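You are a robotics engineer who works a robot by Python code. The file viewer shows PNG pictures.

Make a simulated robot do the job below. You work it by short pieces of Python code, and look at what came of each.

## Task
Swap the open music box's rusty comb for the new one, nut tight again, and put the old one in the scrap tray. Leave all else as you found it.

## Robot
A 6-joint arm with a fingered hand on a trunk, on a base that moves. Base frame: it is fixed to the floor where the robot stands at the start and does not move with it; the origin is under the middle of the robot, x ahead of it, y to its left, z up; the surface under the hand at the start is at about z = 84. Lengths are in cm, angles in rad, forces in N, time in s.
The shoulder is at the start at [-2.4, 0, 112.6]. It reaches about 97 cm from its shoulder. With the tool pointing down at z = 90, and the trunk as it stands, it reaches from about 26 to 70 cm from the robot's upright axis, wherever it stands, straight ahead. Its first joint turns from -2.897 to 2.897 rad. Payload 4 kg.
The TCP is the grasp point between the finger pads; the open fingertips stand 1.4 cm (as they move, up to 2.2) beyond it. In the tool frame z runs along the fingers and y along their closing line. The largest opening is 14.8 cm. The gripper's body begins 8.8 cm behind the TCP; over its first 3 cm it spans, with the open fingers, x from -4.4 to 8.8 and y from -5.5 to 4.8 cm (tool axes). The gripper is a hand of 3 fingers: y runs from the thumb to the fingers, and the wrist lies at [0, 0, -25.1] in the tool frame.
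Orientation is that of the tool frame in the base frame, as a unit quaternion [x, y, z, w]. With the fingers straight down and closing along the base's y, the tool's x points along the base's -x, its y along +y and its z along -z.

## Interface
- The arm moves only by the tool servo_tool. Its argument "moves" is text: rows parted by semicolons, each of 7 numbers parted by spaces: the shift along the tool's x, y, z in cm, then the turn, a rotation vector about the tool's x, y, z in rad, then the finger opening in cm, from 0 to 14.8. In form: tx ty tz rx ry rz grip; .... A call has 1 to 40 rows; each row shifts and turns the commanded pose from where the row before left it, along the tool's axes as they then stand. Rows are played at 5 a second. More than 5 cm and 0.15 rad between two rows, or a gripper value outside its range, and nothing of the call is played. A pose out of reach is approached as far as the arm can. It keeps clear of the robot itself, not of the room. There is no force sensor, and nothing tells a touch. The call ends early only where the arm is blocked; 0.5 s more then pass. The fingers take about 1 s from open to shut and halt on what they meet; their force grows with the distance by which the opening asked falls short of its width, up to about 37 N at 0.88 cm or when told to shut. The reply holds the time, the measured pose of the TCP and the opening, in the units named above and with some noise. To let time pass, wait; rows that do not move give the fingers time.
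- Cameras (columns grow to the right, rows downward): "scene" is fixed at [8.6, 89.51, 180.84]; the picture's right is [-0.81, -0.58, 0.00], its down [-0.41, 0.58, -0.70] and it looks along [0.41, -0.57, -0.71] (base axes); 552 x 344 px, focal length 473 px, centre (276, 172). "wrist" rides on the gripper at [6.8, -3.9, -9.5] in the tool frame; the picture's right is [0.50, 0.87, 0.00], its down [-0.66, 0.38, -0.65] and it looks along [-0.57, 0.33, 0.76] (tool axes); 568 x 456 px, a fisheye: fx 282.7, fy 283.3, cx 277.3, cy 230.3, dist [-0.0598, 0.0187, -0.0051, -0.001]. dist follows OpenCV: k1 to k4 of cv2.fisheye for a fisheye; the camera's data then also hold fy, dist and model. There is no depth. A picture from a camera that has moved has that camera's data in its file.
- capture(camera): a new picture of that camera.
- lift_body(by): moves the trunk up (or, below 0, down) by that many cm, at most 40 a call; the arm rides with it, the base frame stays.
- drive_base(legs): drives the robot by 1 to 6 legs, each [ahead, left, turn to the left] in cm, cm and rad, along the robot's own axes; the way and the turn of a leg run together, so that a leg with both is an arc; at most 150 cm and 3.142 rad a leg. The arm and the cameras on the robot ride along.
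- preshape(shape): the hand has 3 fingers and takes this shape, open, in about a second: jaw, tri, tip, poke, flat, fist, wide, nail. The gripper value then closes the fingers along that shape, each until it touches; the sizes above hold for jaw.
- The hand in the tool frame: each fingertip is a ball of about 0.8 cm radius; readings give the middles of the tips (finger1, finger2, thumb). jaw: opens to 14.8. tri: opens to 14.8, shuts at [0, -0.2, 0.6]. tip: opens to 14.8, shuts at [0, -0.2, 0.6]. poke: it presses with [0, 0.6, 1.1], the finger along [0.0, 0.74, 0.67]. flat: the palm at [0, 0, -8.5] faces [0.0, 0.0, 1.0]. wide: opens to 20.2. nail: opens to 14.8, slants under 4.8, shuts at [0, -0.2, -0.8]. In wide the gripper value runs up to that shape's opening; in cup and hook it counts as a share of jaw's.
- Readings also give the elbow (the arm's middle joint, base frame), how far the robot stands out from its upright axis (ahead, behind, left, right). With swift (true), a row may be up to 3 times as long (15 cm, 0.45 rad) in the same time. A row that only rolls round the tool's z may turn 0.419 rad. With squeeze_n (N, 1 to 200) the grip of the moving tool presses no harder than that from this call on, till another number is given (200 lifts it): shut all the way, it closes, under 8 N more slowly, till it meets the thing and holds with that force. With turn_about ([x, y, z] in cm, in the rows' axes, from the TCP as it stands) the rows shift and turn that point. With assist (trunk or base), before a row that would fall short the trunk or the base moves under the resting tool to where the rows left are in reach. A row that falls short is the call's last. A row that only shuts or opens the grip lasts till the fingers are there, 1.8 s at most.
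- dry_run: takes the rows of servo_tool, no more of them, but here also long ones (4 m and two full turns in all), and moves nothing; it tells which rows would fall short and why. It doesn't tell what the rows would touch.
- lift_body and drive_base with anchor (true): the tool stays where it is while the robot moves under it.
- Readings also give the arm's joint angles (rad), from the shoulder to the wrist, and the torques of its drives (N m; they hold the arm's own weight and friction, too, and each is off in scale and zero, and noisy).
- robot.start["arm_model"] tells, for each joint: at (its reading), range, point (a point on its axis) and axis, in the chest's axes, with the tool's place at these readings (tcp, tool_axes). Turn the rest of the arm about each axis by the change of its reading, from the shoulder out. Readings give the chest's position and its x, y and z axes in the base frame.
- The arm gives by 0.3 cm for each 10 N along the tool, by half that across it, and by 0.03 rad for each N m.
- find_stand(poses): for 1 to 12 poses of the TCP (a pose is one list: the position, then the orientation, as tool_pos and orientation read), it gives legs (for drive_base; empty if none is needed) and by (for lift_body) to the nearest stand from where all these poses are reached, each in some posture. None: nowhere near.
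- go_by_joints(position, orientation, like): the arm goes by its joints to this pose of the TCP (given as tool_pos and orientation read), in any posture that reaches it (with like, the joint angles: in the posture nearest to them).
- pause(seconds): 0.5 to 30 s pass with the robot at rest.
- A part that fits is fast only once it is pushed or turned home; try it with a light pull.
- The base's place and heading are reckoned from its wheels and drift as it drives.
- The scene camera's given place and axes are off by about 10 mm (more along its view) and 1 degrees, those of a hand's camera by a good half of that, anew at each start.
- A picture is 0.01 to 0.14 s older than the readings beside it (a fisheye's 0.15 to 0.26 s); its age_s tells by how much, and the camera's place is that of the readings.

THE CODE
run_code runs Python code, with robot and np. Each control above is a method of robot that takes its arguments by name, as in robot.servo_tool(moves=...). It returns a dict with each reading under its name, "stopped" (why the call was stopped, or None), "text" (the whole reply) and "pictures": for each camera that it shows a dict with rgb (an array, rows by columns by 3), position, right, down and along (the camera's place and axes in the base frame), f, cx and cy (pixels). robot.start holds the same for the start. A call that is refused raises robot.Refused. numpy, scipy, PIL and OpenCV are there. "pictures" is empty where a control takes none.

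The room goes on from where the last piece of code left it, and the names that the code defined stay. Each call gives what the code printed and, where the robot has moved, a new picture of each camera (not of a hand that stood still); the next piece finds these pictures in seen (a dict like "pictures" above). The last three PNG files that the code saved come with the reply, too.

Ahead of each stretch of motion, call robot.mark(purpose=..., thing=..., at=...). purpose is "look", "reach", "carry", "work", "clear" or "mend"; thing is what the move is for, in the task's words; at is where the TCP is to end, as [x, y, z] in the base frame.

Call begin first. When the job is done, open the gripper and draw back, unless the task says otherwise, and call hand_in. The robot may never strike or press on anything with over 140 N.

Request:
begin()

```text
The code runs in /workdir/runs/start0.
clock: 0.0
tool_pos: [39.99, -7.57, 112.04]
orientation: [0.0, 1.0, 0.0, -0.001]
opening: 14.78
shape: jaw
fingertips: [[7.12, 4.12, 0.52], [-7.07, 4.12, 0.62], [0.04, -8.22, 0.63]]
joint angles: [0.192, 0.049, 0.0, 1.843, 0.028, 1.121, -1.773]
joint torques: [0.77, -11.9, -0.06, -6.86, -0.15, 0.18, 0.03]
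elbow: [8.09, -1.21, 148.58]
trunk travel left (down, up): [-27.6, 4.1]
robot x, y, heading: [0.13, -0.03, 0.004]
stands out: [48.4, 27.7, 34.6, 26.0]
chest position: [-5.46, 0.01, 112.97]
chest axes: [[0.9913, 0.0, -0.1315], [0.0, 1.0, 0.0], [0.1315, 0.0, 0.9913]]
at 0 s; pictures: scene, wrist
```

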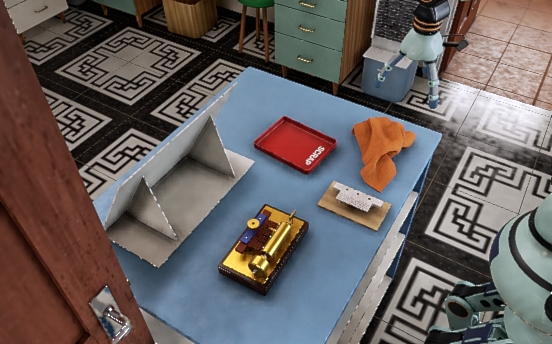

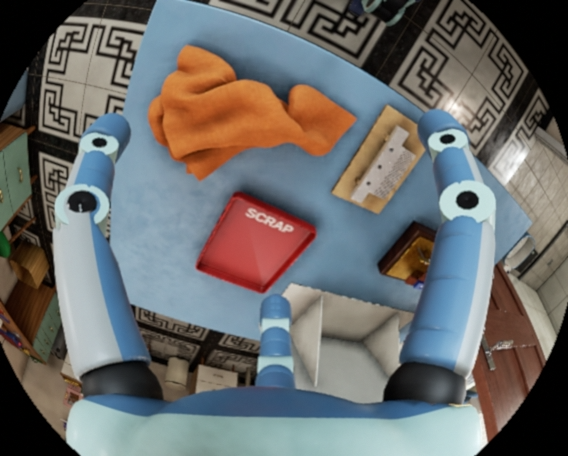

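```python
from PIL import Image
import cv2
S=robot.start
print(S.keys())
for k,v in S['pictures'].items():
    print(k,{a:b for a,b in v.items() if a!='rgb'})
print(S['arm_model'])
def crop(rgb,x0,y0,x1,y1,s,name):
    im=Image.fromarray(rgb[y0:y1,x0:x1]).resize(((x1-x0)*s,(y1-y0)*s),Image.BICUBIC); im.save(name)
crop(S['pictures']['scene']['rgb'],200,170,400,310,6,'a.png')
crop(S['pictures']['wrist']['rgb'],310,80,470,310,5,'b.png')
```

```text
dict_keys(['stopped', 'text', 'clock', 'tool_pos', 'orientation', 'opening', 'shape', 'fingertips', 'joint angles', 'joint torques', 'elbow', 'trunk travel left (down, up)', 'robot x, y, heading', 'stands out', 'chest position', 'chest axes', 'pictures', 'arm_model'])
scene {'position': array([  8.6 ,  89.51, 180.84]), 'right': array([-0.8122, -0.5834,  0.    ]), 'down': array([-0.4139,  0.5762, -0.7048]), 'along': array([ 0.4112, -0.5724, -0.7094]), 'f': 472.6, 'cx': 276.0, 'cy': 172.0, 'age_s': 0.029}
wrist {'position': array([ 33.33, -11.55, 121.57]), 'right': array([-5.004e-01,  8.657e-01, -3.000e-04]), 'down': array([0.6552, 0.379 , 0.6536]), 'along': array([ 0.566 ,  0.3269, -0.7569]), 'f': 282.7, 'cx': 277.3, 'cy': 230.3, 'fy': 283.3, 'dist': array([-0.0598,  0.0187, -0.0051, -0.001 ]), 'model': 'fisheye', 'age_s': 0.184}
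{'at': [0.19181, 0.04939, 0.0, 1.84254, 0.02793, 1.11998, -1.77308], 'range': [[-2.86234, 2.86234], [-1.46608, 2.05949], [0.0, 0.0], [0.03491, 2.56563], [-2.86234, 2.86234], [-2.00713, 2.00713], [-3.00197, 3.00197]], 'point': [[3.0, 0.0, -16.75], [3.0, 0.0, 0.0], [3.54, -0.11, 11.22], [8.54, -1.08, 37.21], [20.02, -3.31, 37.32], [41.91, -7.56, 29.91], [42.84, -7.56, 22.97]], 'axis': [[0.0, 0.0, -1.0], [0.1906, 0.9817, 0.0], [0.0, 0.0, 0.0], [0.1906, 0.9817, 0.0], [0.9315, -0.1809, -0.3156], [0.1992, 0.9796, 0.0264], [0.1318, -0.0001, -0.9913]], 'slides': [False, False, False, False, False, False, False], 'tcp': [45.22, -7.56, 5.06], 'tool_axes': [[-0.9913, 0.0, -0.1318], [0.0, 1.0, -0.0001], [0.1318, -0.0001, -0.9913]]}
at 0 s; pictures: a.png, b.png
```

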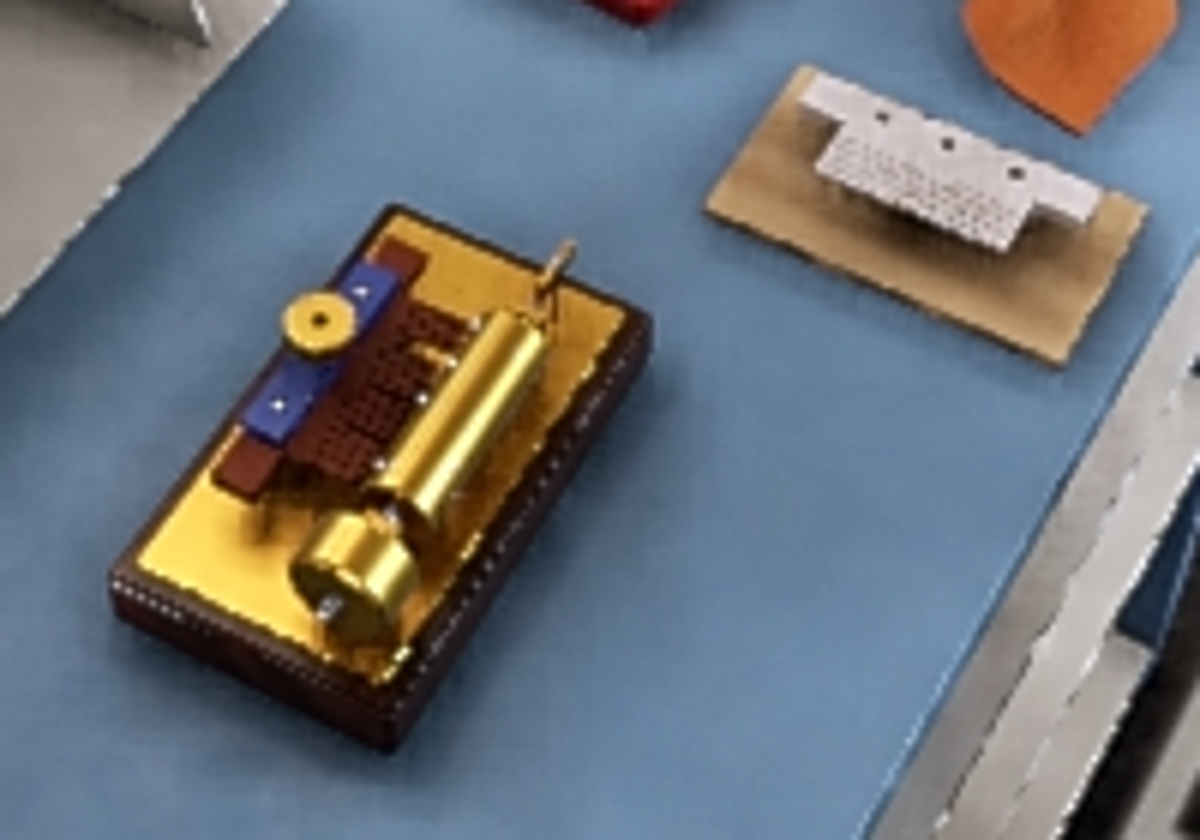

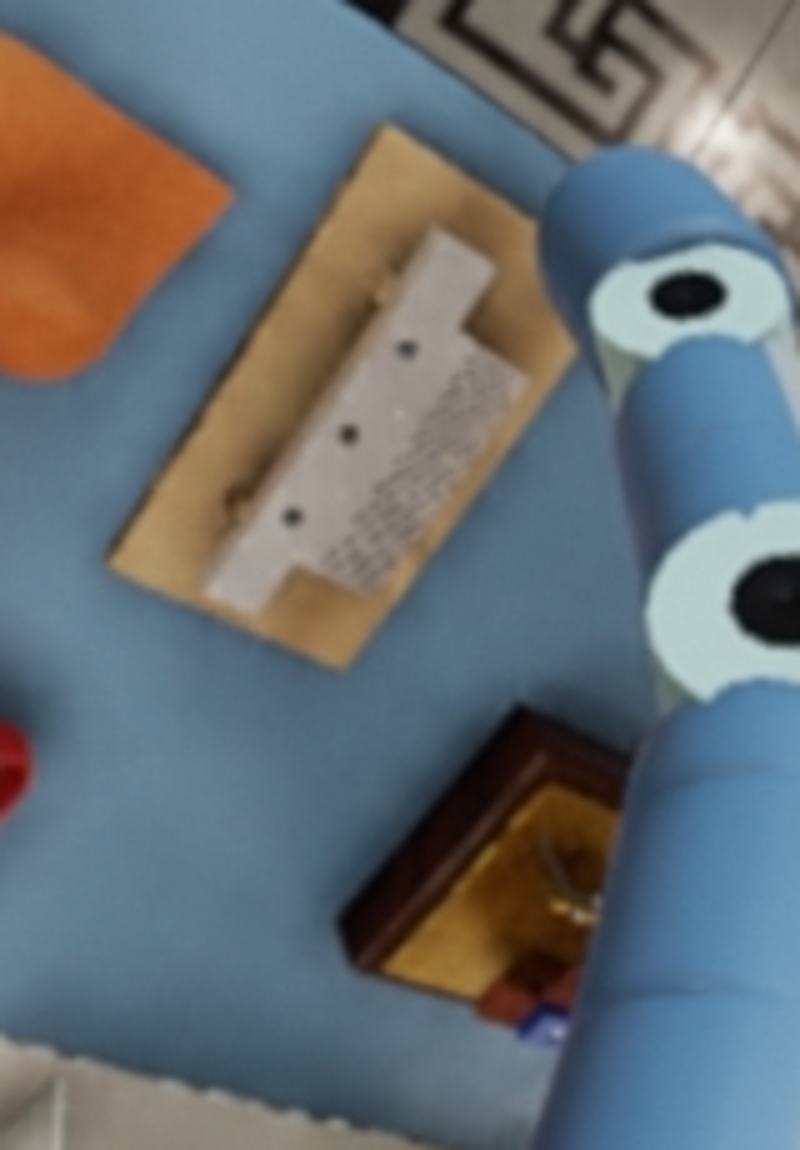

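```python
from scipy.spatial.transform import Rotation as Rot
import time
def ray(cam,u,v):
    if cam.get('model')=='fisheye':
        K=np.array([[cam['f'],0,cam['cx']],[0,cam['fy'],cam['cy']],[0,0,1.]])
        p=cv2.fisheye.undistortPoints(np.array([[[u,v]]],float),K,np.array(cam['dist'],float))[0,0]
    else:
        p=[(u-cam['cx'])/cam['f'],(v-cam['cy'])/cam['f']]
    d=p[0]*np.array(cam['right'])+p[1]*np.array(cam['down'])+np.array(cam['along'])
    return np.array(cam['position'],float),d/np.linalg.norm(d)
def onz(cam,u,v,z):
    o,d=ray(cam,u,v); return o+d*(z-o[2])/d[2]
def proj(cam,P):
    P=np.atleast_2d(P).astype(float)-cam['position']
    x=P@cam['right'];y=P@cam['down'];z=P@cam['along']
    if cam.get('model')=='fisheye':
        r=np.hypot(x,y)+1e-12;th=np.arctan2(r,z);k=cam['dist']
        td=th*(1+k[0]*th**2+k[1]*th**4+k[2]*th**6+k[3]*th**8)
        return np.c_[cam['f']*td*x/r+cam['cx'],cam['fy']*td*y/r+cam['cy']]
    return np.c_[cam['f']*x/z+cam['cx'],cam['f']*y/z+cam['cy']]
def tri(obs):
    A=np.zeros((3,3));b=np.zeros(3);rs=[]
    for c,u,v in obs:
        o,d=ray(c,u,v);M=np.eye(3)-np.outer(d,d);A+=M;b+=M@o;rs.append((o,M))
    p=np.linalg.solve(A,b)
    return p,[round(float(np.linalg.norm(M@(p-o))),2) for o,M in rs]
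def avg(camera,n=6):
    cs=[robot.capture(camera=camera)['pictures'][camera] for i in range(n)]
    c=dict(cs[-1]); c['rgb']=np.mean([x['rgb'] for x in cs],0).round().astype(np.uint8)
    for k in ['position','right','down','along']: c[k]=np.mean([x[k] for x in cs],0)
    return c
np.set_printoptions(precision=3,suppress=True)
sc0=avg('scene');w0=avg('wrist')
def sp(x,y): return (200+(x+.5)/6-.5,170+(y+.5)/6-.5)
def wp(x,y): return (310+(x+.5)/5-.5,80+(y+.5)/5-.5)
pairs={'h1':((882,117),(292,516)),'h2':((948,144),(348,433)),'h3':((1017,173),(406,348)),
'b1':((806,66),(108,565)),'b2':((704,208),(343,670)),'b4':((1150,207),(387,123)),'box':((393,205),(340,925))}
for k,(a,b) in pairs.items(): print(k,tri([(sc0,*sp(*a)),(w0,*wp(*b))]))
for k,a,z in [('nut',(320,320),92),('pin1',(362,291),90),('pin2',(279,405),90)]: print(k,onz(sc0,*sp(*a),z))
crop(sc0['rgb'],0,0,552,344,2,'a.png')
crop(sc0['rgb'],210,195,320,305,9,'b.png')
crop(w0['rgb'],0,0,568,456,2,'c.png')
print(robot.capture(camera='wrist')['text'])
```

```text
h1 (array([43.526,  9.245, 88.601]), [0.39, 0.39])
h2 (array([40.48 ,  8.92 , 88.527]), [0.48, 0.48])
h3 (array([37.376,  8.635, 88.447]), [0.61, 0.61])
b1 (array([48.647,  6.738, 86.609]), [0.33, 0.33])
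b2 (array([48.029, 16.392, 86.044]), [0.28, 0.28])
b4 (array([32.548,  5.129, 86.164]), [0.81, 0.81])
box (array([57.977, 25.033, 86.683]), [0.59, 0.59])
nut [54.56  35.004 92.   ]
pin1 [55.12  31.564 90.   ]
pin2 [54.289 38.133 90.   ]
taken
at 0 s; pictures: a.png, b.png, c.png
```

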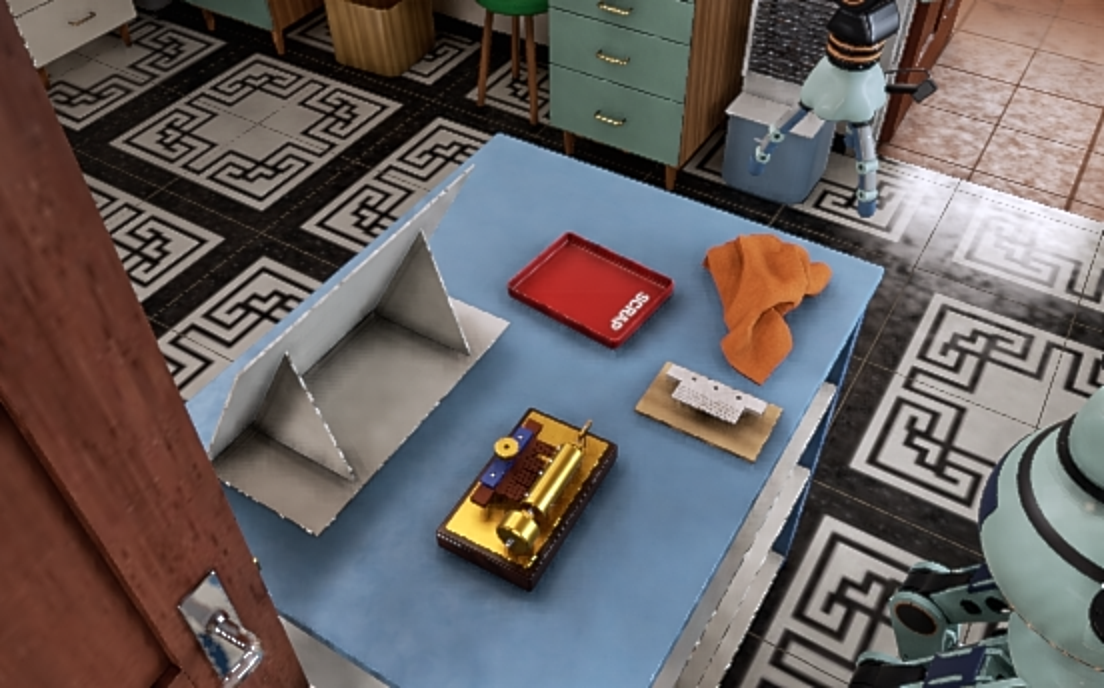

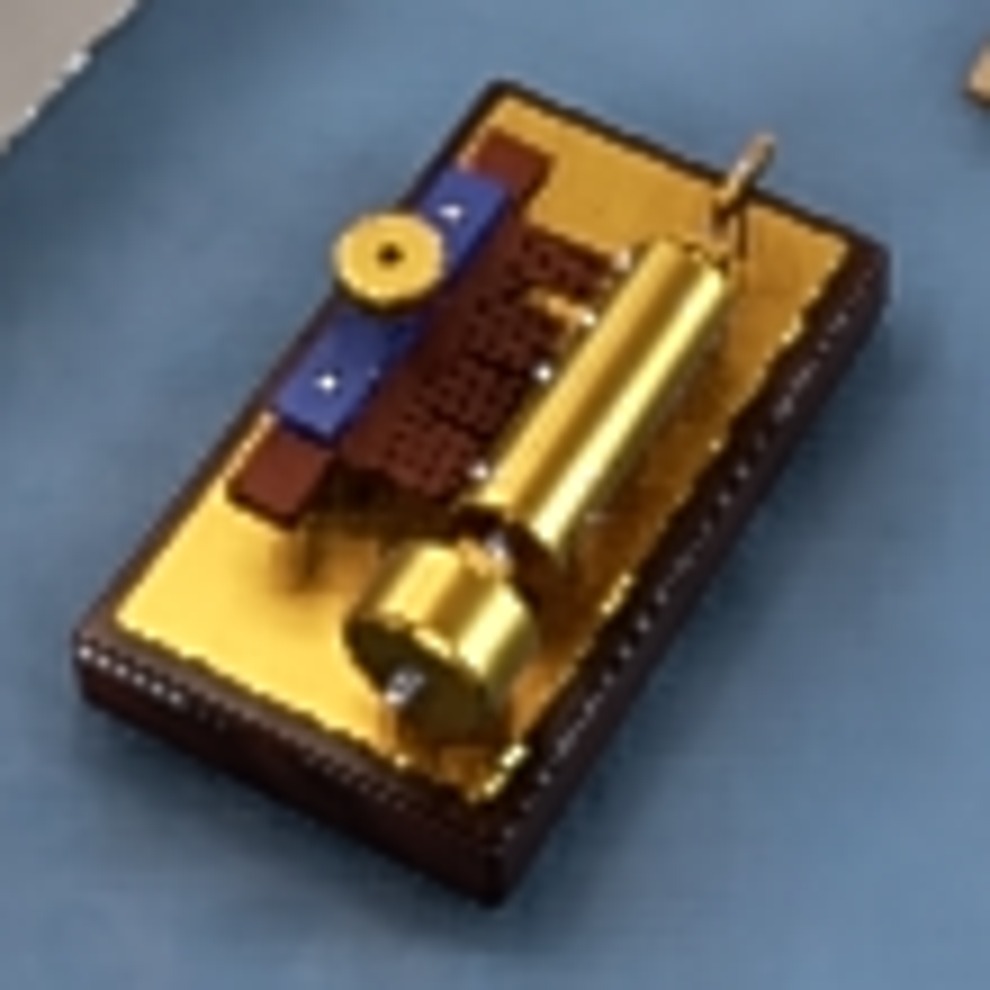

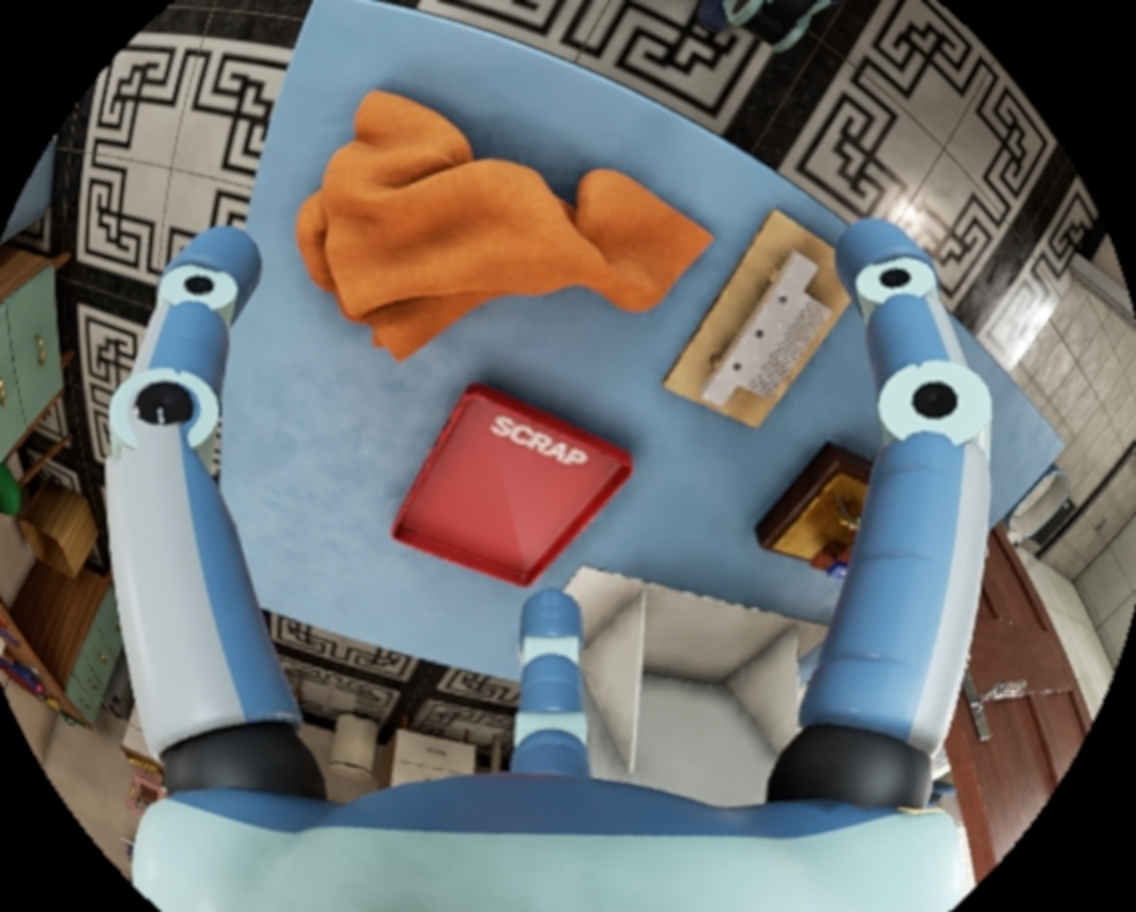

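```python
R0=Rot.from_quat([0,1,0,0])
def Ry(psi): return Rot.from_euler('z',psi)*R0
class St: pass
C=St(); C.p=np.array([40.0,-7.57,112.04]); C.psi=0.0; C.g=14.8
LOG=[]
def yaw_of(r):
    M=(Rot.from_quat(r['orientation'])*R0.inv()).as_matrix(); return np.arctan2(M[1,0],M[0,0])
def rows_for(pts,start=None):
    # pts: list of (p,psi,g), one for each row
    p,psi=(C.p,C.psi) if start is None else start
    rows=[]
    for q,ps,g in pts:
        d=Ry(psi).inv().apply(np.array(q)-p)
        rows.append("%.4f %.4f %.4f 0 0 %.5f %.3f"%(d[0],d[1],d[2],-(ps-psi),g))
        p=np.array(q,float);psi=ps
    return ';'.join(rows)
def seg(p0,psi0,g0,p1,psi1,g1,v=4.0,w=0.145,nmin=1):
    p0=np.array(p0,float);p1=np.array(p1,float)
    n=int(max(nmin,np.ceil(np.linalg.norm(p1-p0)/v-1e-9),np.ceil(abs(psi1-psi0)/w-1e-9)))
    return [(p0+(p1-p0)*t,psi0+(psi1-psi0)*t,g0+(g1-g0)*t) for t in np.arange(1,n+1)/n]
def show(r):
    e=np.array(r['tool_pos'])-C.p
    dy=(yaw_of(r)-C.psi+np.pi)%(2*np.pi)-np.pi
    zt=Rot.from_quat(r['orientation']).apply([0,0,1])
    print('t',r['clock'],'pos',r['tool_pos'],'err',e.round(2),'psi %.3f dpsi %.3f'%(C.psi,dy),'tilt',zt[:2].round(3),'open',r['opening'],'stop',r['stopped'])
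    print('   tips',r['fingertips'],'q',r['joint angles'],'tau',r['joint torques'])
def play(pts,quiet=False,**kw):
    r=None
    for i in range(0,len(pts),40):
        ch=pts[i:i+40]
        r=robot.servo_tool(moves=rows_for(ch),**kw)
        C.p=np.array(ch[-1][0],float);C.psi=ch[-1][1];C.g=ch[-1][2]
        LOG.append((C.p.copy(),C.psi,C.g,{k:v for k,v in r.items() if k!='pictures'}))
        if r['stopped']: print('STOPPED',r['text']);break
    if not quiet: show(r)
    return r
def go(p=None,psi=None,g=None,v=4.0,w=0.145,nmin=1,**kw):
    return play(seg(C.p,C.psi,C.g,C.p if p is None else p,C.psi if psi is None else psi,C.g if g is None else g,v,w,nmin),**kw)
pts=[((44,10,108),-0.9,14.8),((50,26,106),-2.3,14.8),((54.5,35,104),-3.7,14.8),((54.5,35,91),-3.7,14.8),((54.5,35,91),-1.7,14.8),((54.5,35,91),0.3,14.8),((54.5,35,91),1.8,14.8),((56,35,88),1.8,14.8)]
r=robot.dry_run(moves=rows_for(pts)); print(r['text'])
for nm,uv,z in [('stand base',[(509/2,322/2),(316/2,535/2)],85),('tri foot',[(470/2,353/2),(355/2,480/2)],85),('table',[(884/2,268/2),(497/2,134/2),(700/2,600/2)],84.5),('tray',[(568/2,233/2),(675/2,283/2),(614/2,343/2),(508/2,288/2)],86.5)]:
    print(nm,[onz(sc0,*a,z) for a in uv])
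```

```text
every row is in reach
fingertips at the last pose, as now bent (base frame): [[53.7, 27.2, 87.4], [50.5, 41.0, 87.4], [64.1, 36.9, 87.4]]
stand base [array([71.911, 12.164, 85.   ]), array([68.271, 54.598, 85.   ])]
tri foot [array([72.535, 20.411, 85.   ]), array([70.175, 46.023, 85.   ])]
table [array([ 32.097, -32.057,  84.5  ]), array([104.523, -26.638,  84.5  ]), array([26.998, 35.182, 84.5  ])]
tray [array([75.754, -8.339, 86.5  ]), array([55.807, -7.898, 86.5  ]), array([56.307,  8.133, 86.5  ]), array([75.511,  7.642, 86.5  ])]
at 0 s; pictures: scene, wrist
```

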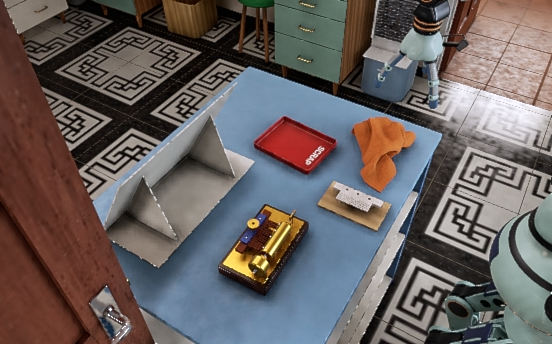

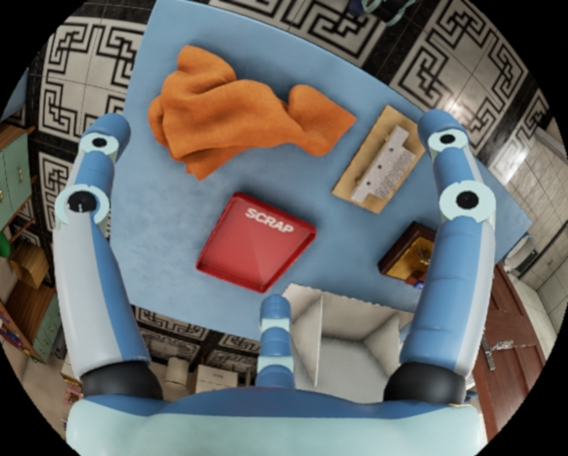

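```python
V={}
def snap(name,n=4):
    c=avg('wrist',n); r=LOG[-1][3]
    c['tp']=np.array(r['tool_pos']);c['tq']=np.array(r['orientation']);c['tips']=np.array(r['fingertips']);c['cmd']=(C.p.copy(),C.psi,C.g)
    V[name]=c; return c
w0['tp']=np.array(S['tool_pos']);w0['tq']=np.array(S['orientation']);w0['tips']=np.array(S['fingertips']);V['w0']=w0
robot.mark(purpose='reach',thing='nut',at=[54.5,35,92])
go((44,10,104),-0.5,v=3.5); snap('w1')
go((52,30,102),-1.1,v=3.5); snap('w2')
crop(V['w1']['rgb'],0,0,568,456,2,'a.png');crop(V['w2']['rgb'],0,0,568,456,2,'b.png')
```

```text
t 1.9 pos [44.06, 9.99, 104.07] err [ 0.06 -0.01  0.07] psi -0.500 dpsi 0.003 tilt [-0.001  0.002] open 14.78 stop None
   tips [[7.12, 4.12, 0.52], [-7.07, 4.12, 0.62], [0.04, -8.22, 0.63]] q [-0.223, 0.248, 0.0, 1.812, -0.033, 0.956, -0.833] tau [0.52, -15.11, -0.09, -5.96, -0.03, 0.13, 0.0]
t 3.9 pos [52.06, 30.16, 102.15] err [0.06 0.16 0.15] psi -1.100 dpsi 0.002 tilt [-0.003 -0.001] open 14.78 stop None
   tips [[7.12, 4.12, 0.52], [-7.07, 4.12, 0.62], [0.04, -8.22, 0.63]] q [-0.524, 0.658, 0.0, 1.187, -0.07, 1.185, 0.075] tau [-0.83, -21.86, -0.19, -6.71, -0.23, 0.22, 0.03]
at 4 s; pictures: scene, wrist, a.png, b.png
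```

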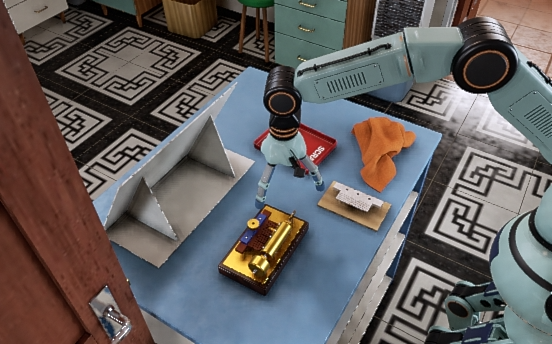

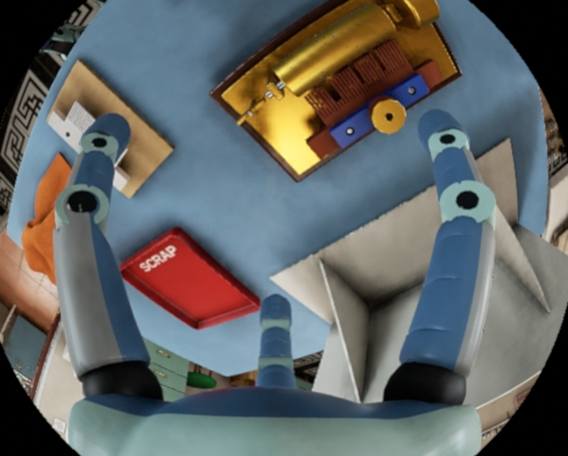

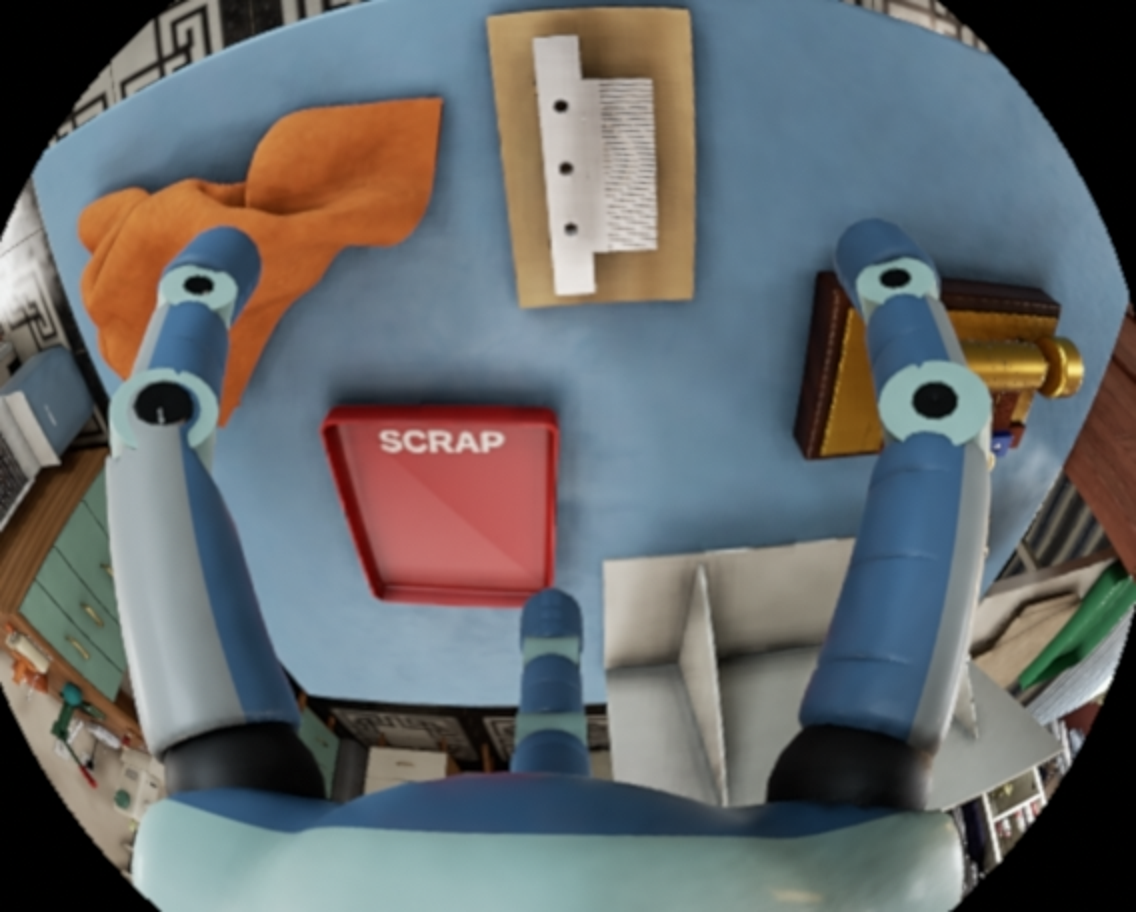

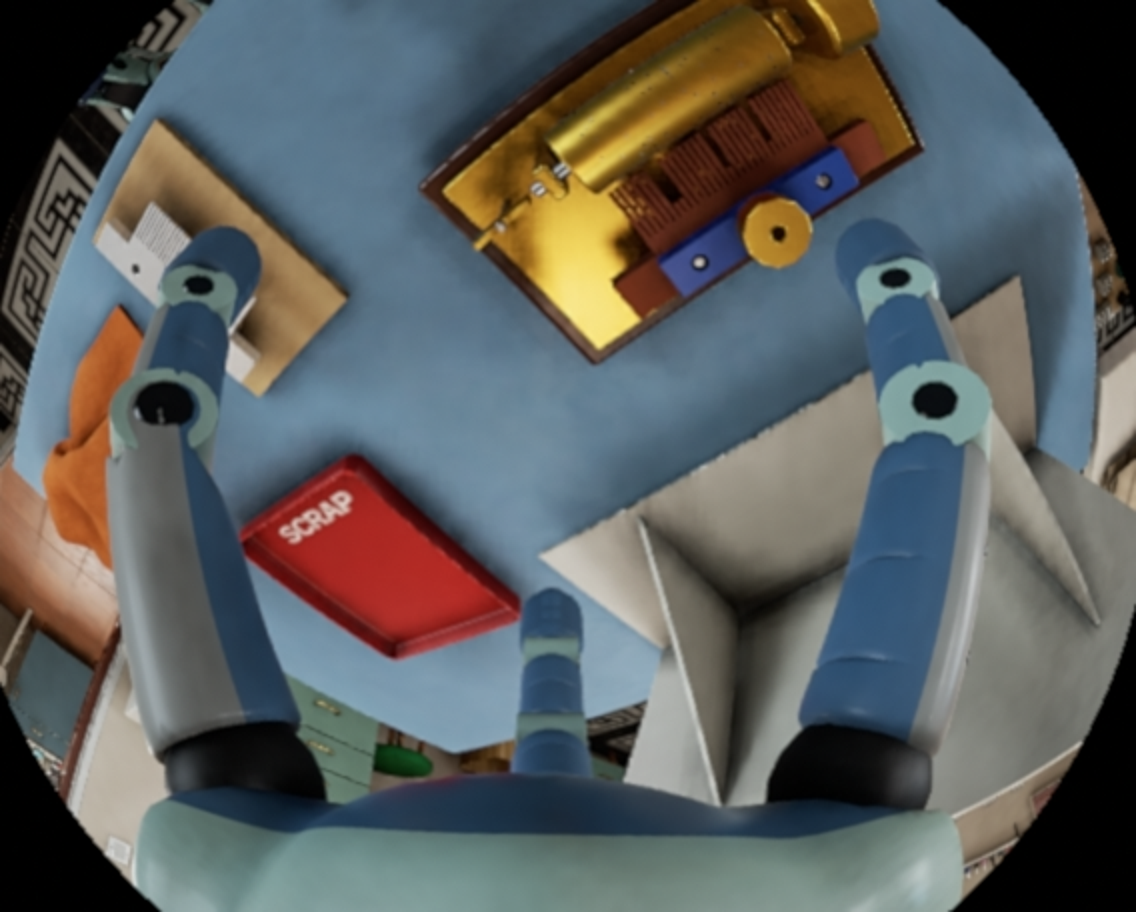

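```python
h=lambda x,y:((x+.5)/2-.5,(y+.5)/2-.5)
print('nut',tri([(sc0,*sp(320,320)),(V['w2'],*h(779,234))]))
print('pin1',tri([(sc0,*sp(362,291)),(V['w2'],*h(700,262))]))
print('pin2',tri([(sc0,*sp(279,405)),(V['w2'],*h(824,181))]))
for a,b in [((292,516),(571,229)),((348,433),(566,168)),((406,348),(561,106))]:
    print('hole',tri([(w0,*wp(*a)),(V['w1'],*h(*b))]))
print('board',tri([(w0,*wp(108,565)),(V['w1'],*h(521,307)),(V['w2'],*h(260,396))]))
print('board',tri([(w0,*wp(343,670)),(V['w1'],*h(693,298)),(V['w2'],*h(349,296))]))
print('standcorner',tri([(w0,*h(583,567)),(V['w1'],*h(604,562)),(V['w2'],*h(540,554))]))
crop(V['w2']['rgb'],270,0,470,190,6,'a.png')
```

```text
nut (array([52.667, 37.402, 95.958]), [0.14, 0.14])
pin1 (array([52.688, 34.798, 95.119]), [0.17, 0.17])
pin2 (array([52.602, 40.22 , 93.734]), [0.17, 0.17])
hole (array([44.688, 10.769, 86.349]), [0.03, 0.03])
hole (array([41.492, 10.418, 86.303]), [0.01, 0.01])
hole (array([38.296, 10.087, 86.31 ]), [0.01, 0.01])
board (array([50.208,  8.194, 83.965]), [0.01, 0.08, 0.07])
board (array([49.207, 18.199, 83.833]), [0.06, 0.09, 0.14])
standcorner (array([73.155, 14.926, 83.559]), [0.09, 0.15, 0.23])
at 4 s; pictures: a.png
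```

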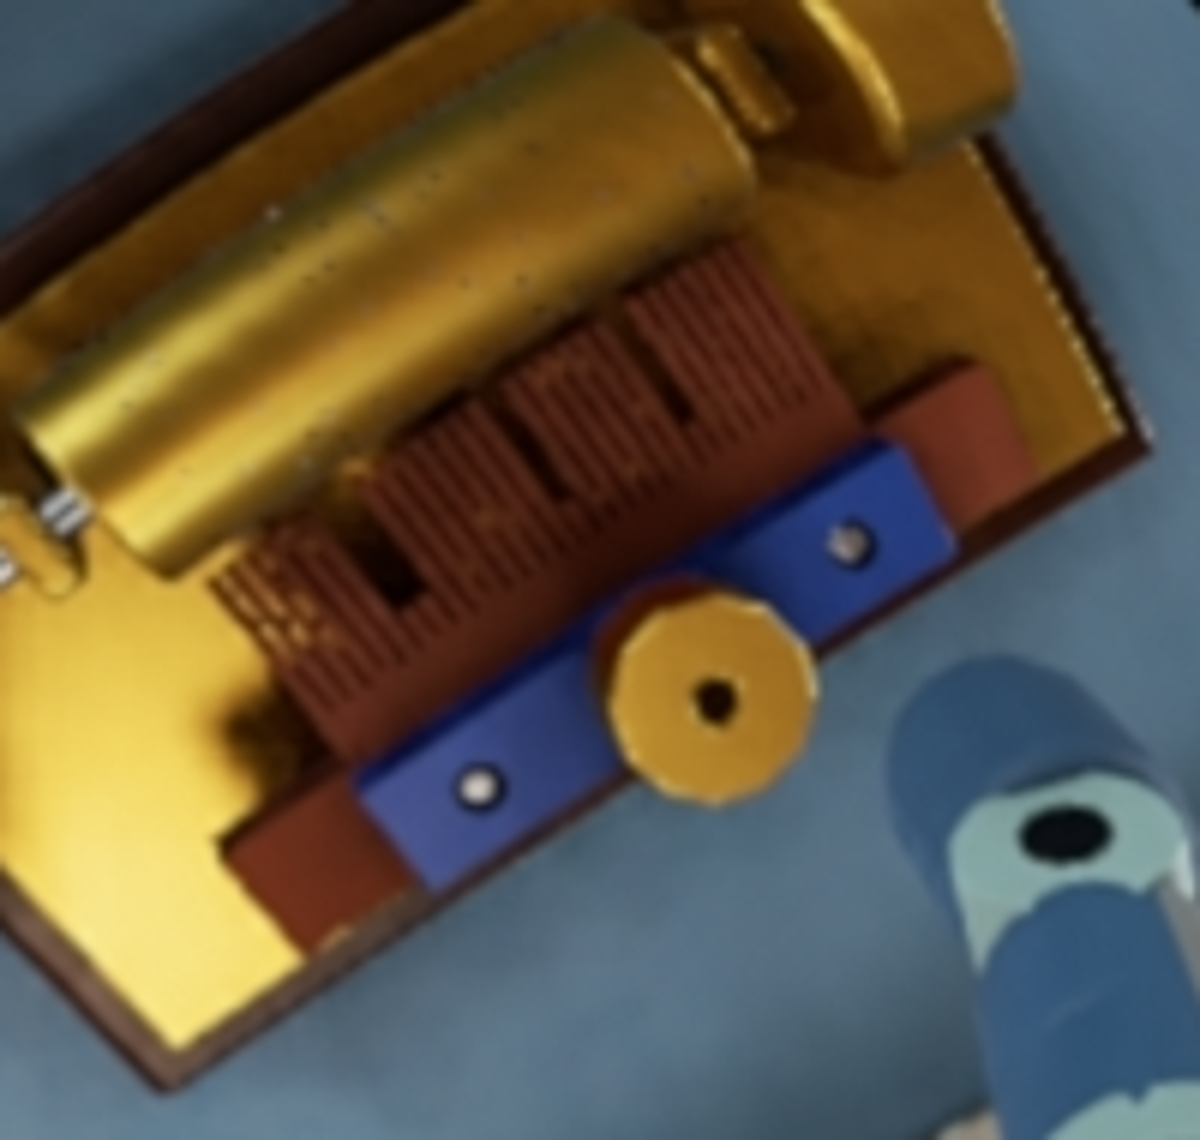

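```python
def cp(x0,y0,s): return lambda x,y:(x0+(x+.5)/s-.5,y0+(y+.5)/s-.5)
q=cp(270,0,6)
for z in [89,90,91,92,93]:
    a=onz(V['w2'],*q(480,788),z);b=onz(V['w2'],*q(851,543),z)
    print(z,a,b,np.linalg.norm(a-b),(a+b)/2,onz(V['w2'],*q(715,700),z))
```

```text
89 [55.653 35.001 89.   ] [54.714 41.835 89.   ] 6.897908074512471 [55.184 38.418 89.   ] [56.052 38.812 89.   ]
90 [55.2   34.968 90.   ] [54.303 41.498 90.   ] 6.591198066752911 [54.751 38.233 90.   ] [55.581 38.61  90.   ]
91 [54.747 34.935 91.   ] [53.891 41.161 91.   ] 6.284488058993359 [54.319 38.048 91.   ] [55.11  38.407 91.   ]
92 [54.293 34.902 92.   ] [53.48  40.824 92.   ] 5.977778051233792 [53.886 37.863 92.   ] [54.639 38.205 92.   ]
93 [53.84  34.869 93.   ] [53.068 40.488 93.   ] 5.671068043474238 [53.454 37.678 93.   ] [54.168 38.003 93.   ]
at 4 s; pictures: none, as the robot has not moved
```

```python
robot.mark(purpose='reach',thing='nut',at=[54.5,38.1,92.4])
go((54.3,37.5,99.5),-2.4,11.0); snap('w3')
go((54.5,38.1,96.5),-3.75,7.0); snap('w4')
crop(V['w3']['rgb'],0,0,568,456,2,'a.png');crop(V['w4']['rgb'],0,0,568,456,2,'b.png')
```

```text
t 6.2 pos [54.37, 37.51, 99.53] err [0.07 0.01 0.03] psi -2.400 dpsi 0.001 tilt [-0.004 -0.001] open 10.69 stop None
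   tips [[5.08, 2.91, 0.71], [-4.96, 2.92, 0.71], [0.06, -6.01, 0.68]] q [-0.6, 0.899, 0.0, 0.812, -0.075, 1.326, 1.443] tau [-0.89, -25.03, -0.5, -6.73, -0.08, 0.1, -0.03]
t 8.7 pos [54.67, 38.16, 96.48] err [ 0.17  0.06 -0.02] psi -3.750 dpsi -0.005 tilt [ 0.001 -0.003] open 6.91 stop None
   tips [[3.71, 2.1, 0.66], [-3.74, 2.11, 0.57], [0.03, -4.35, 0.6]] q [-0.604, 0.948, 0.0, 0.803, -0.079, 1.285, 2.805] tau [-1.43, -24.78, -0.16, -6.83, -0.2, 0.09, 0.02]
at 9 s; pictures: scene, wrist, a.png, b.png
```

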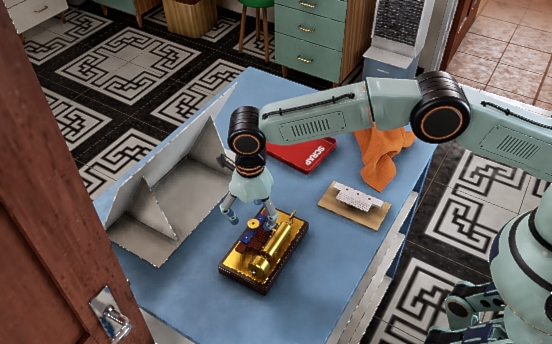

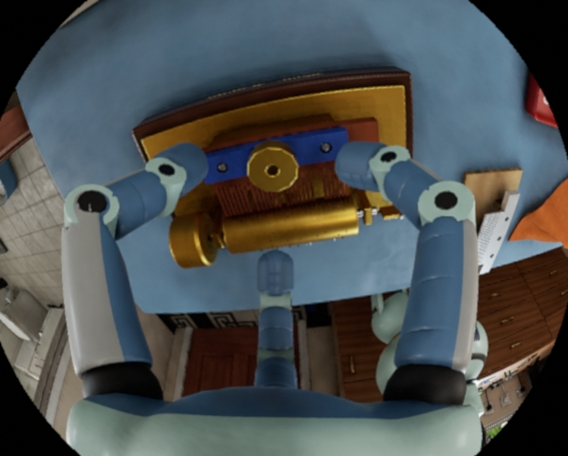

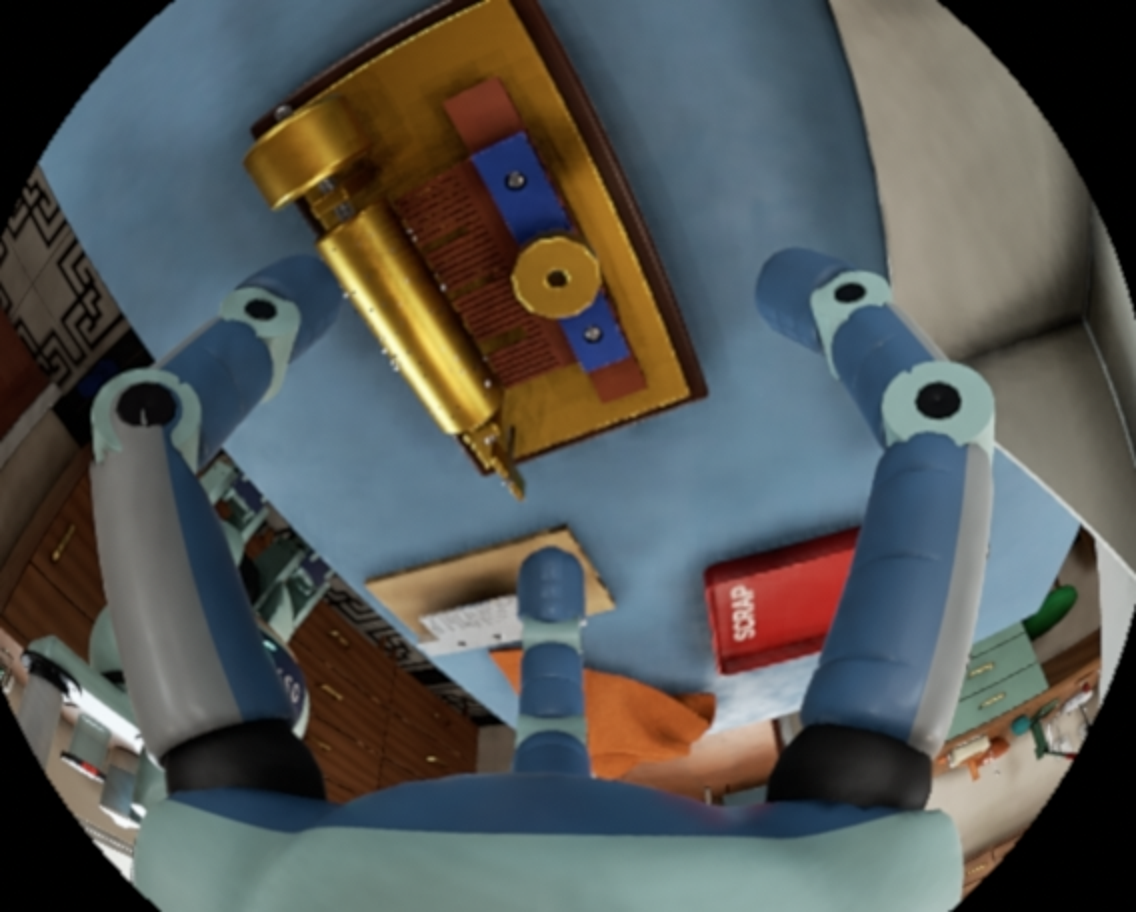

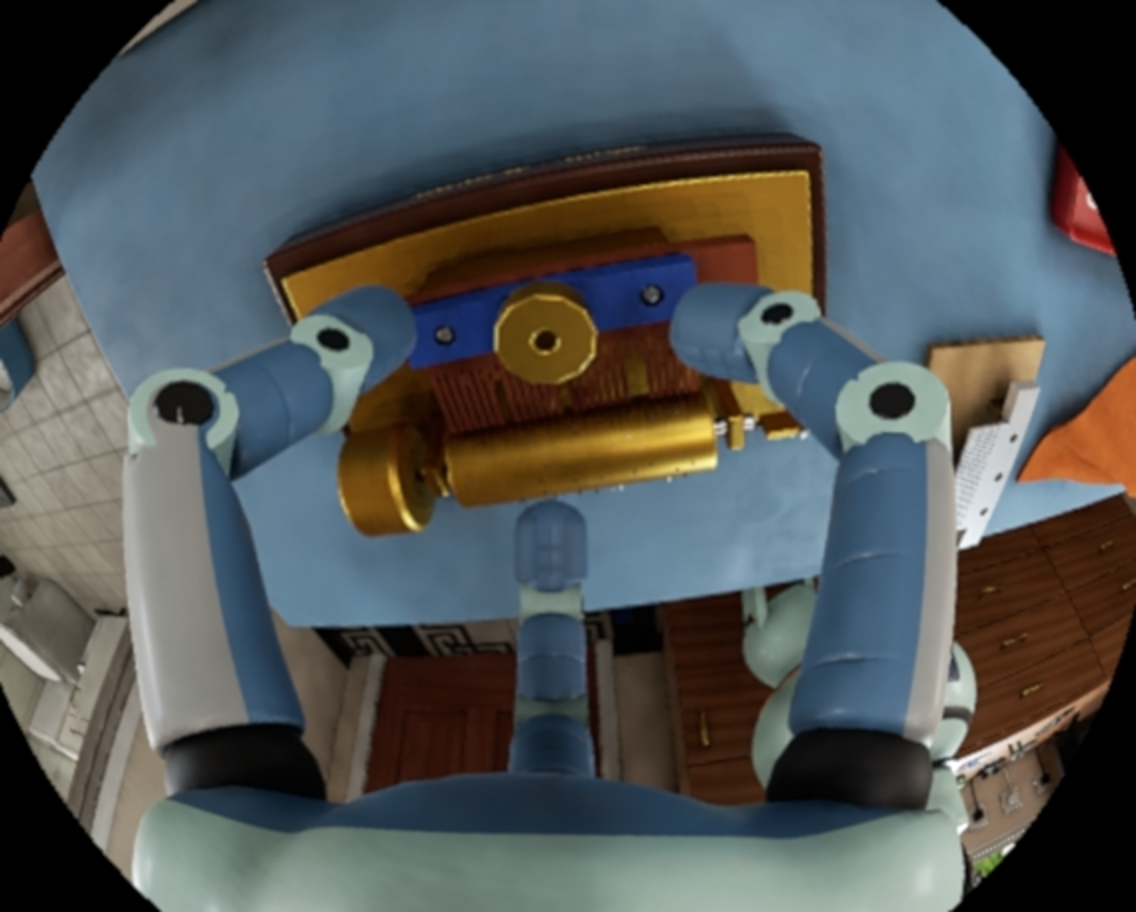

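```python
crop(V['w3']['rgb'],170,20,370,230,6,'a.png');crop(V['w4']['rgb'],190,60,430,260,5,'b.png')
crop(V['w1']['rgb'],230,0,360,160,7,'c.png')
```

```text
at 9 s; pictures: a.png, b.png, c.png
```

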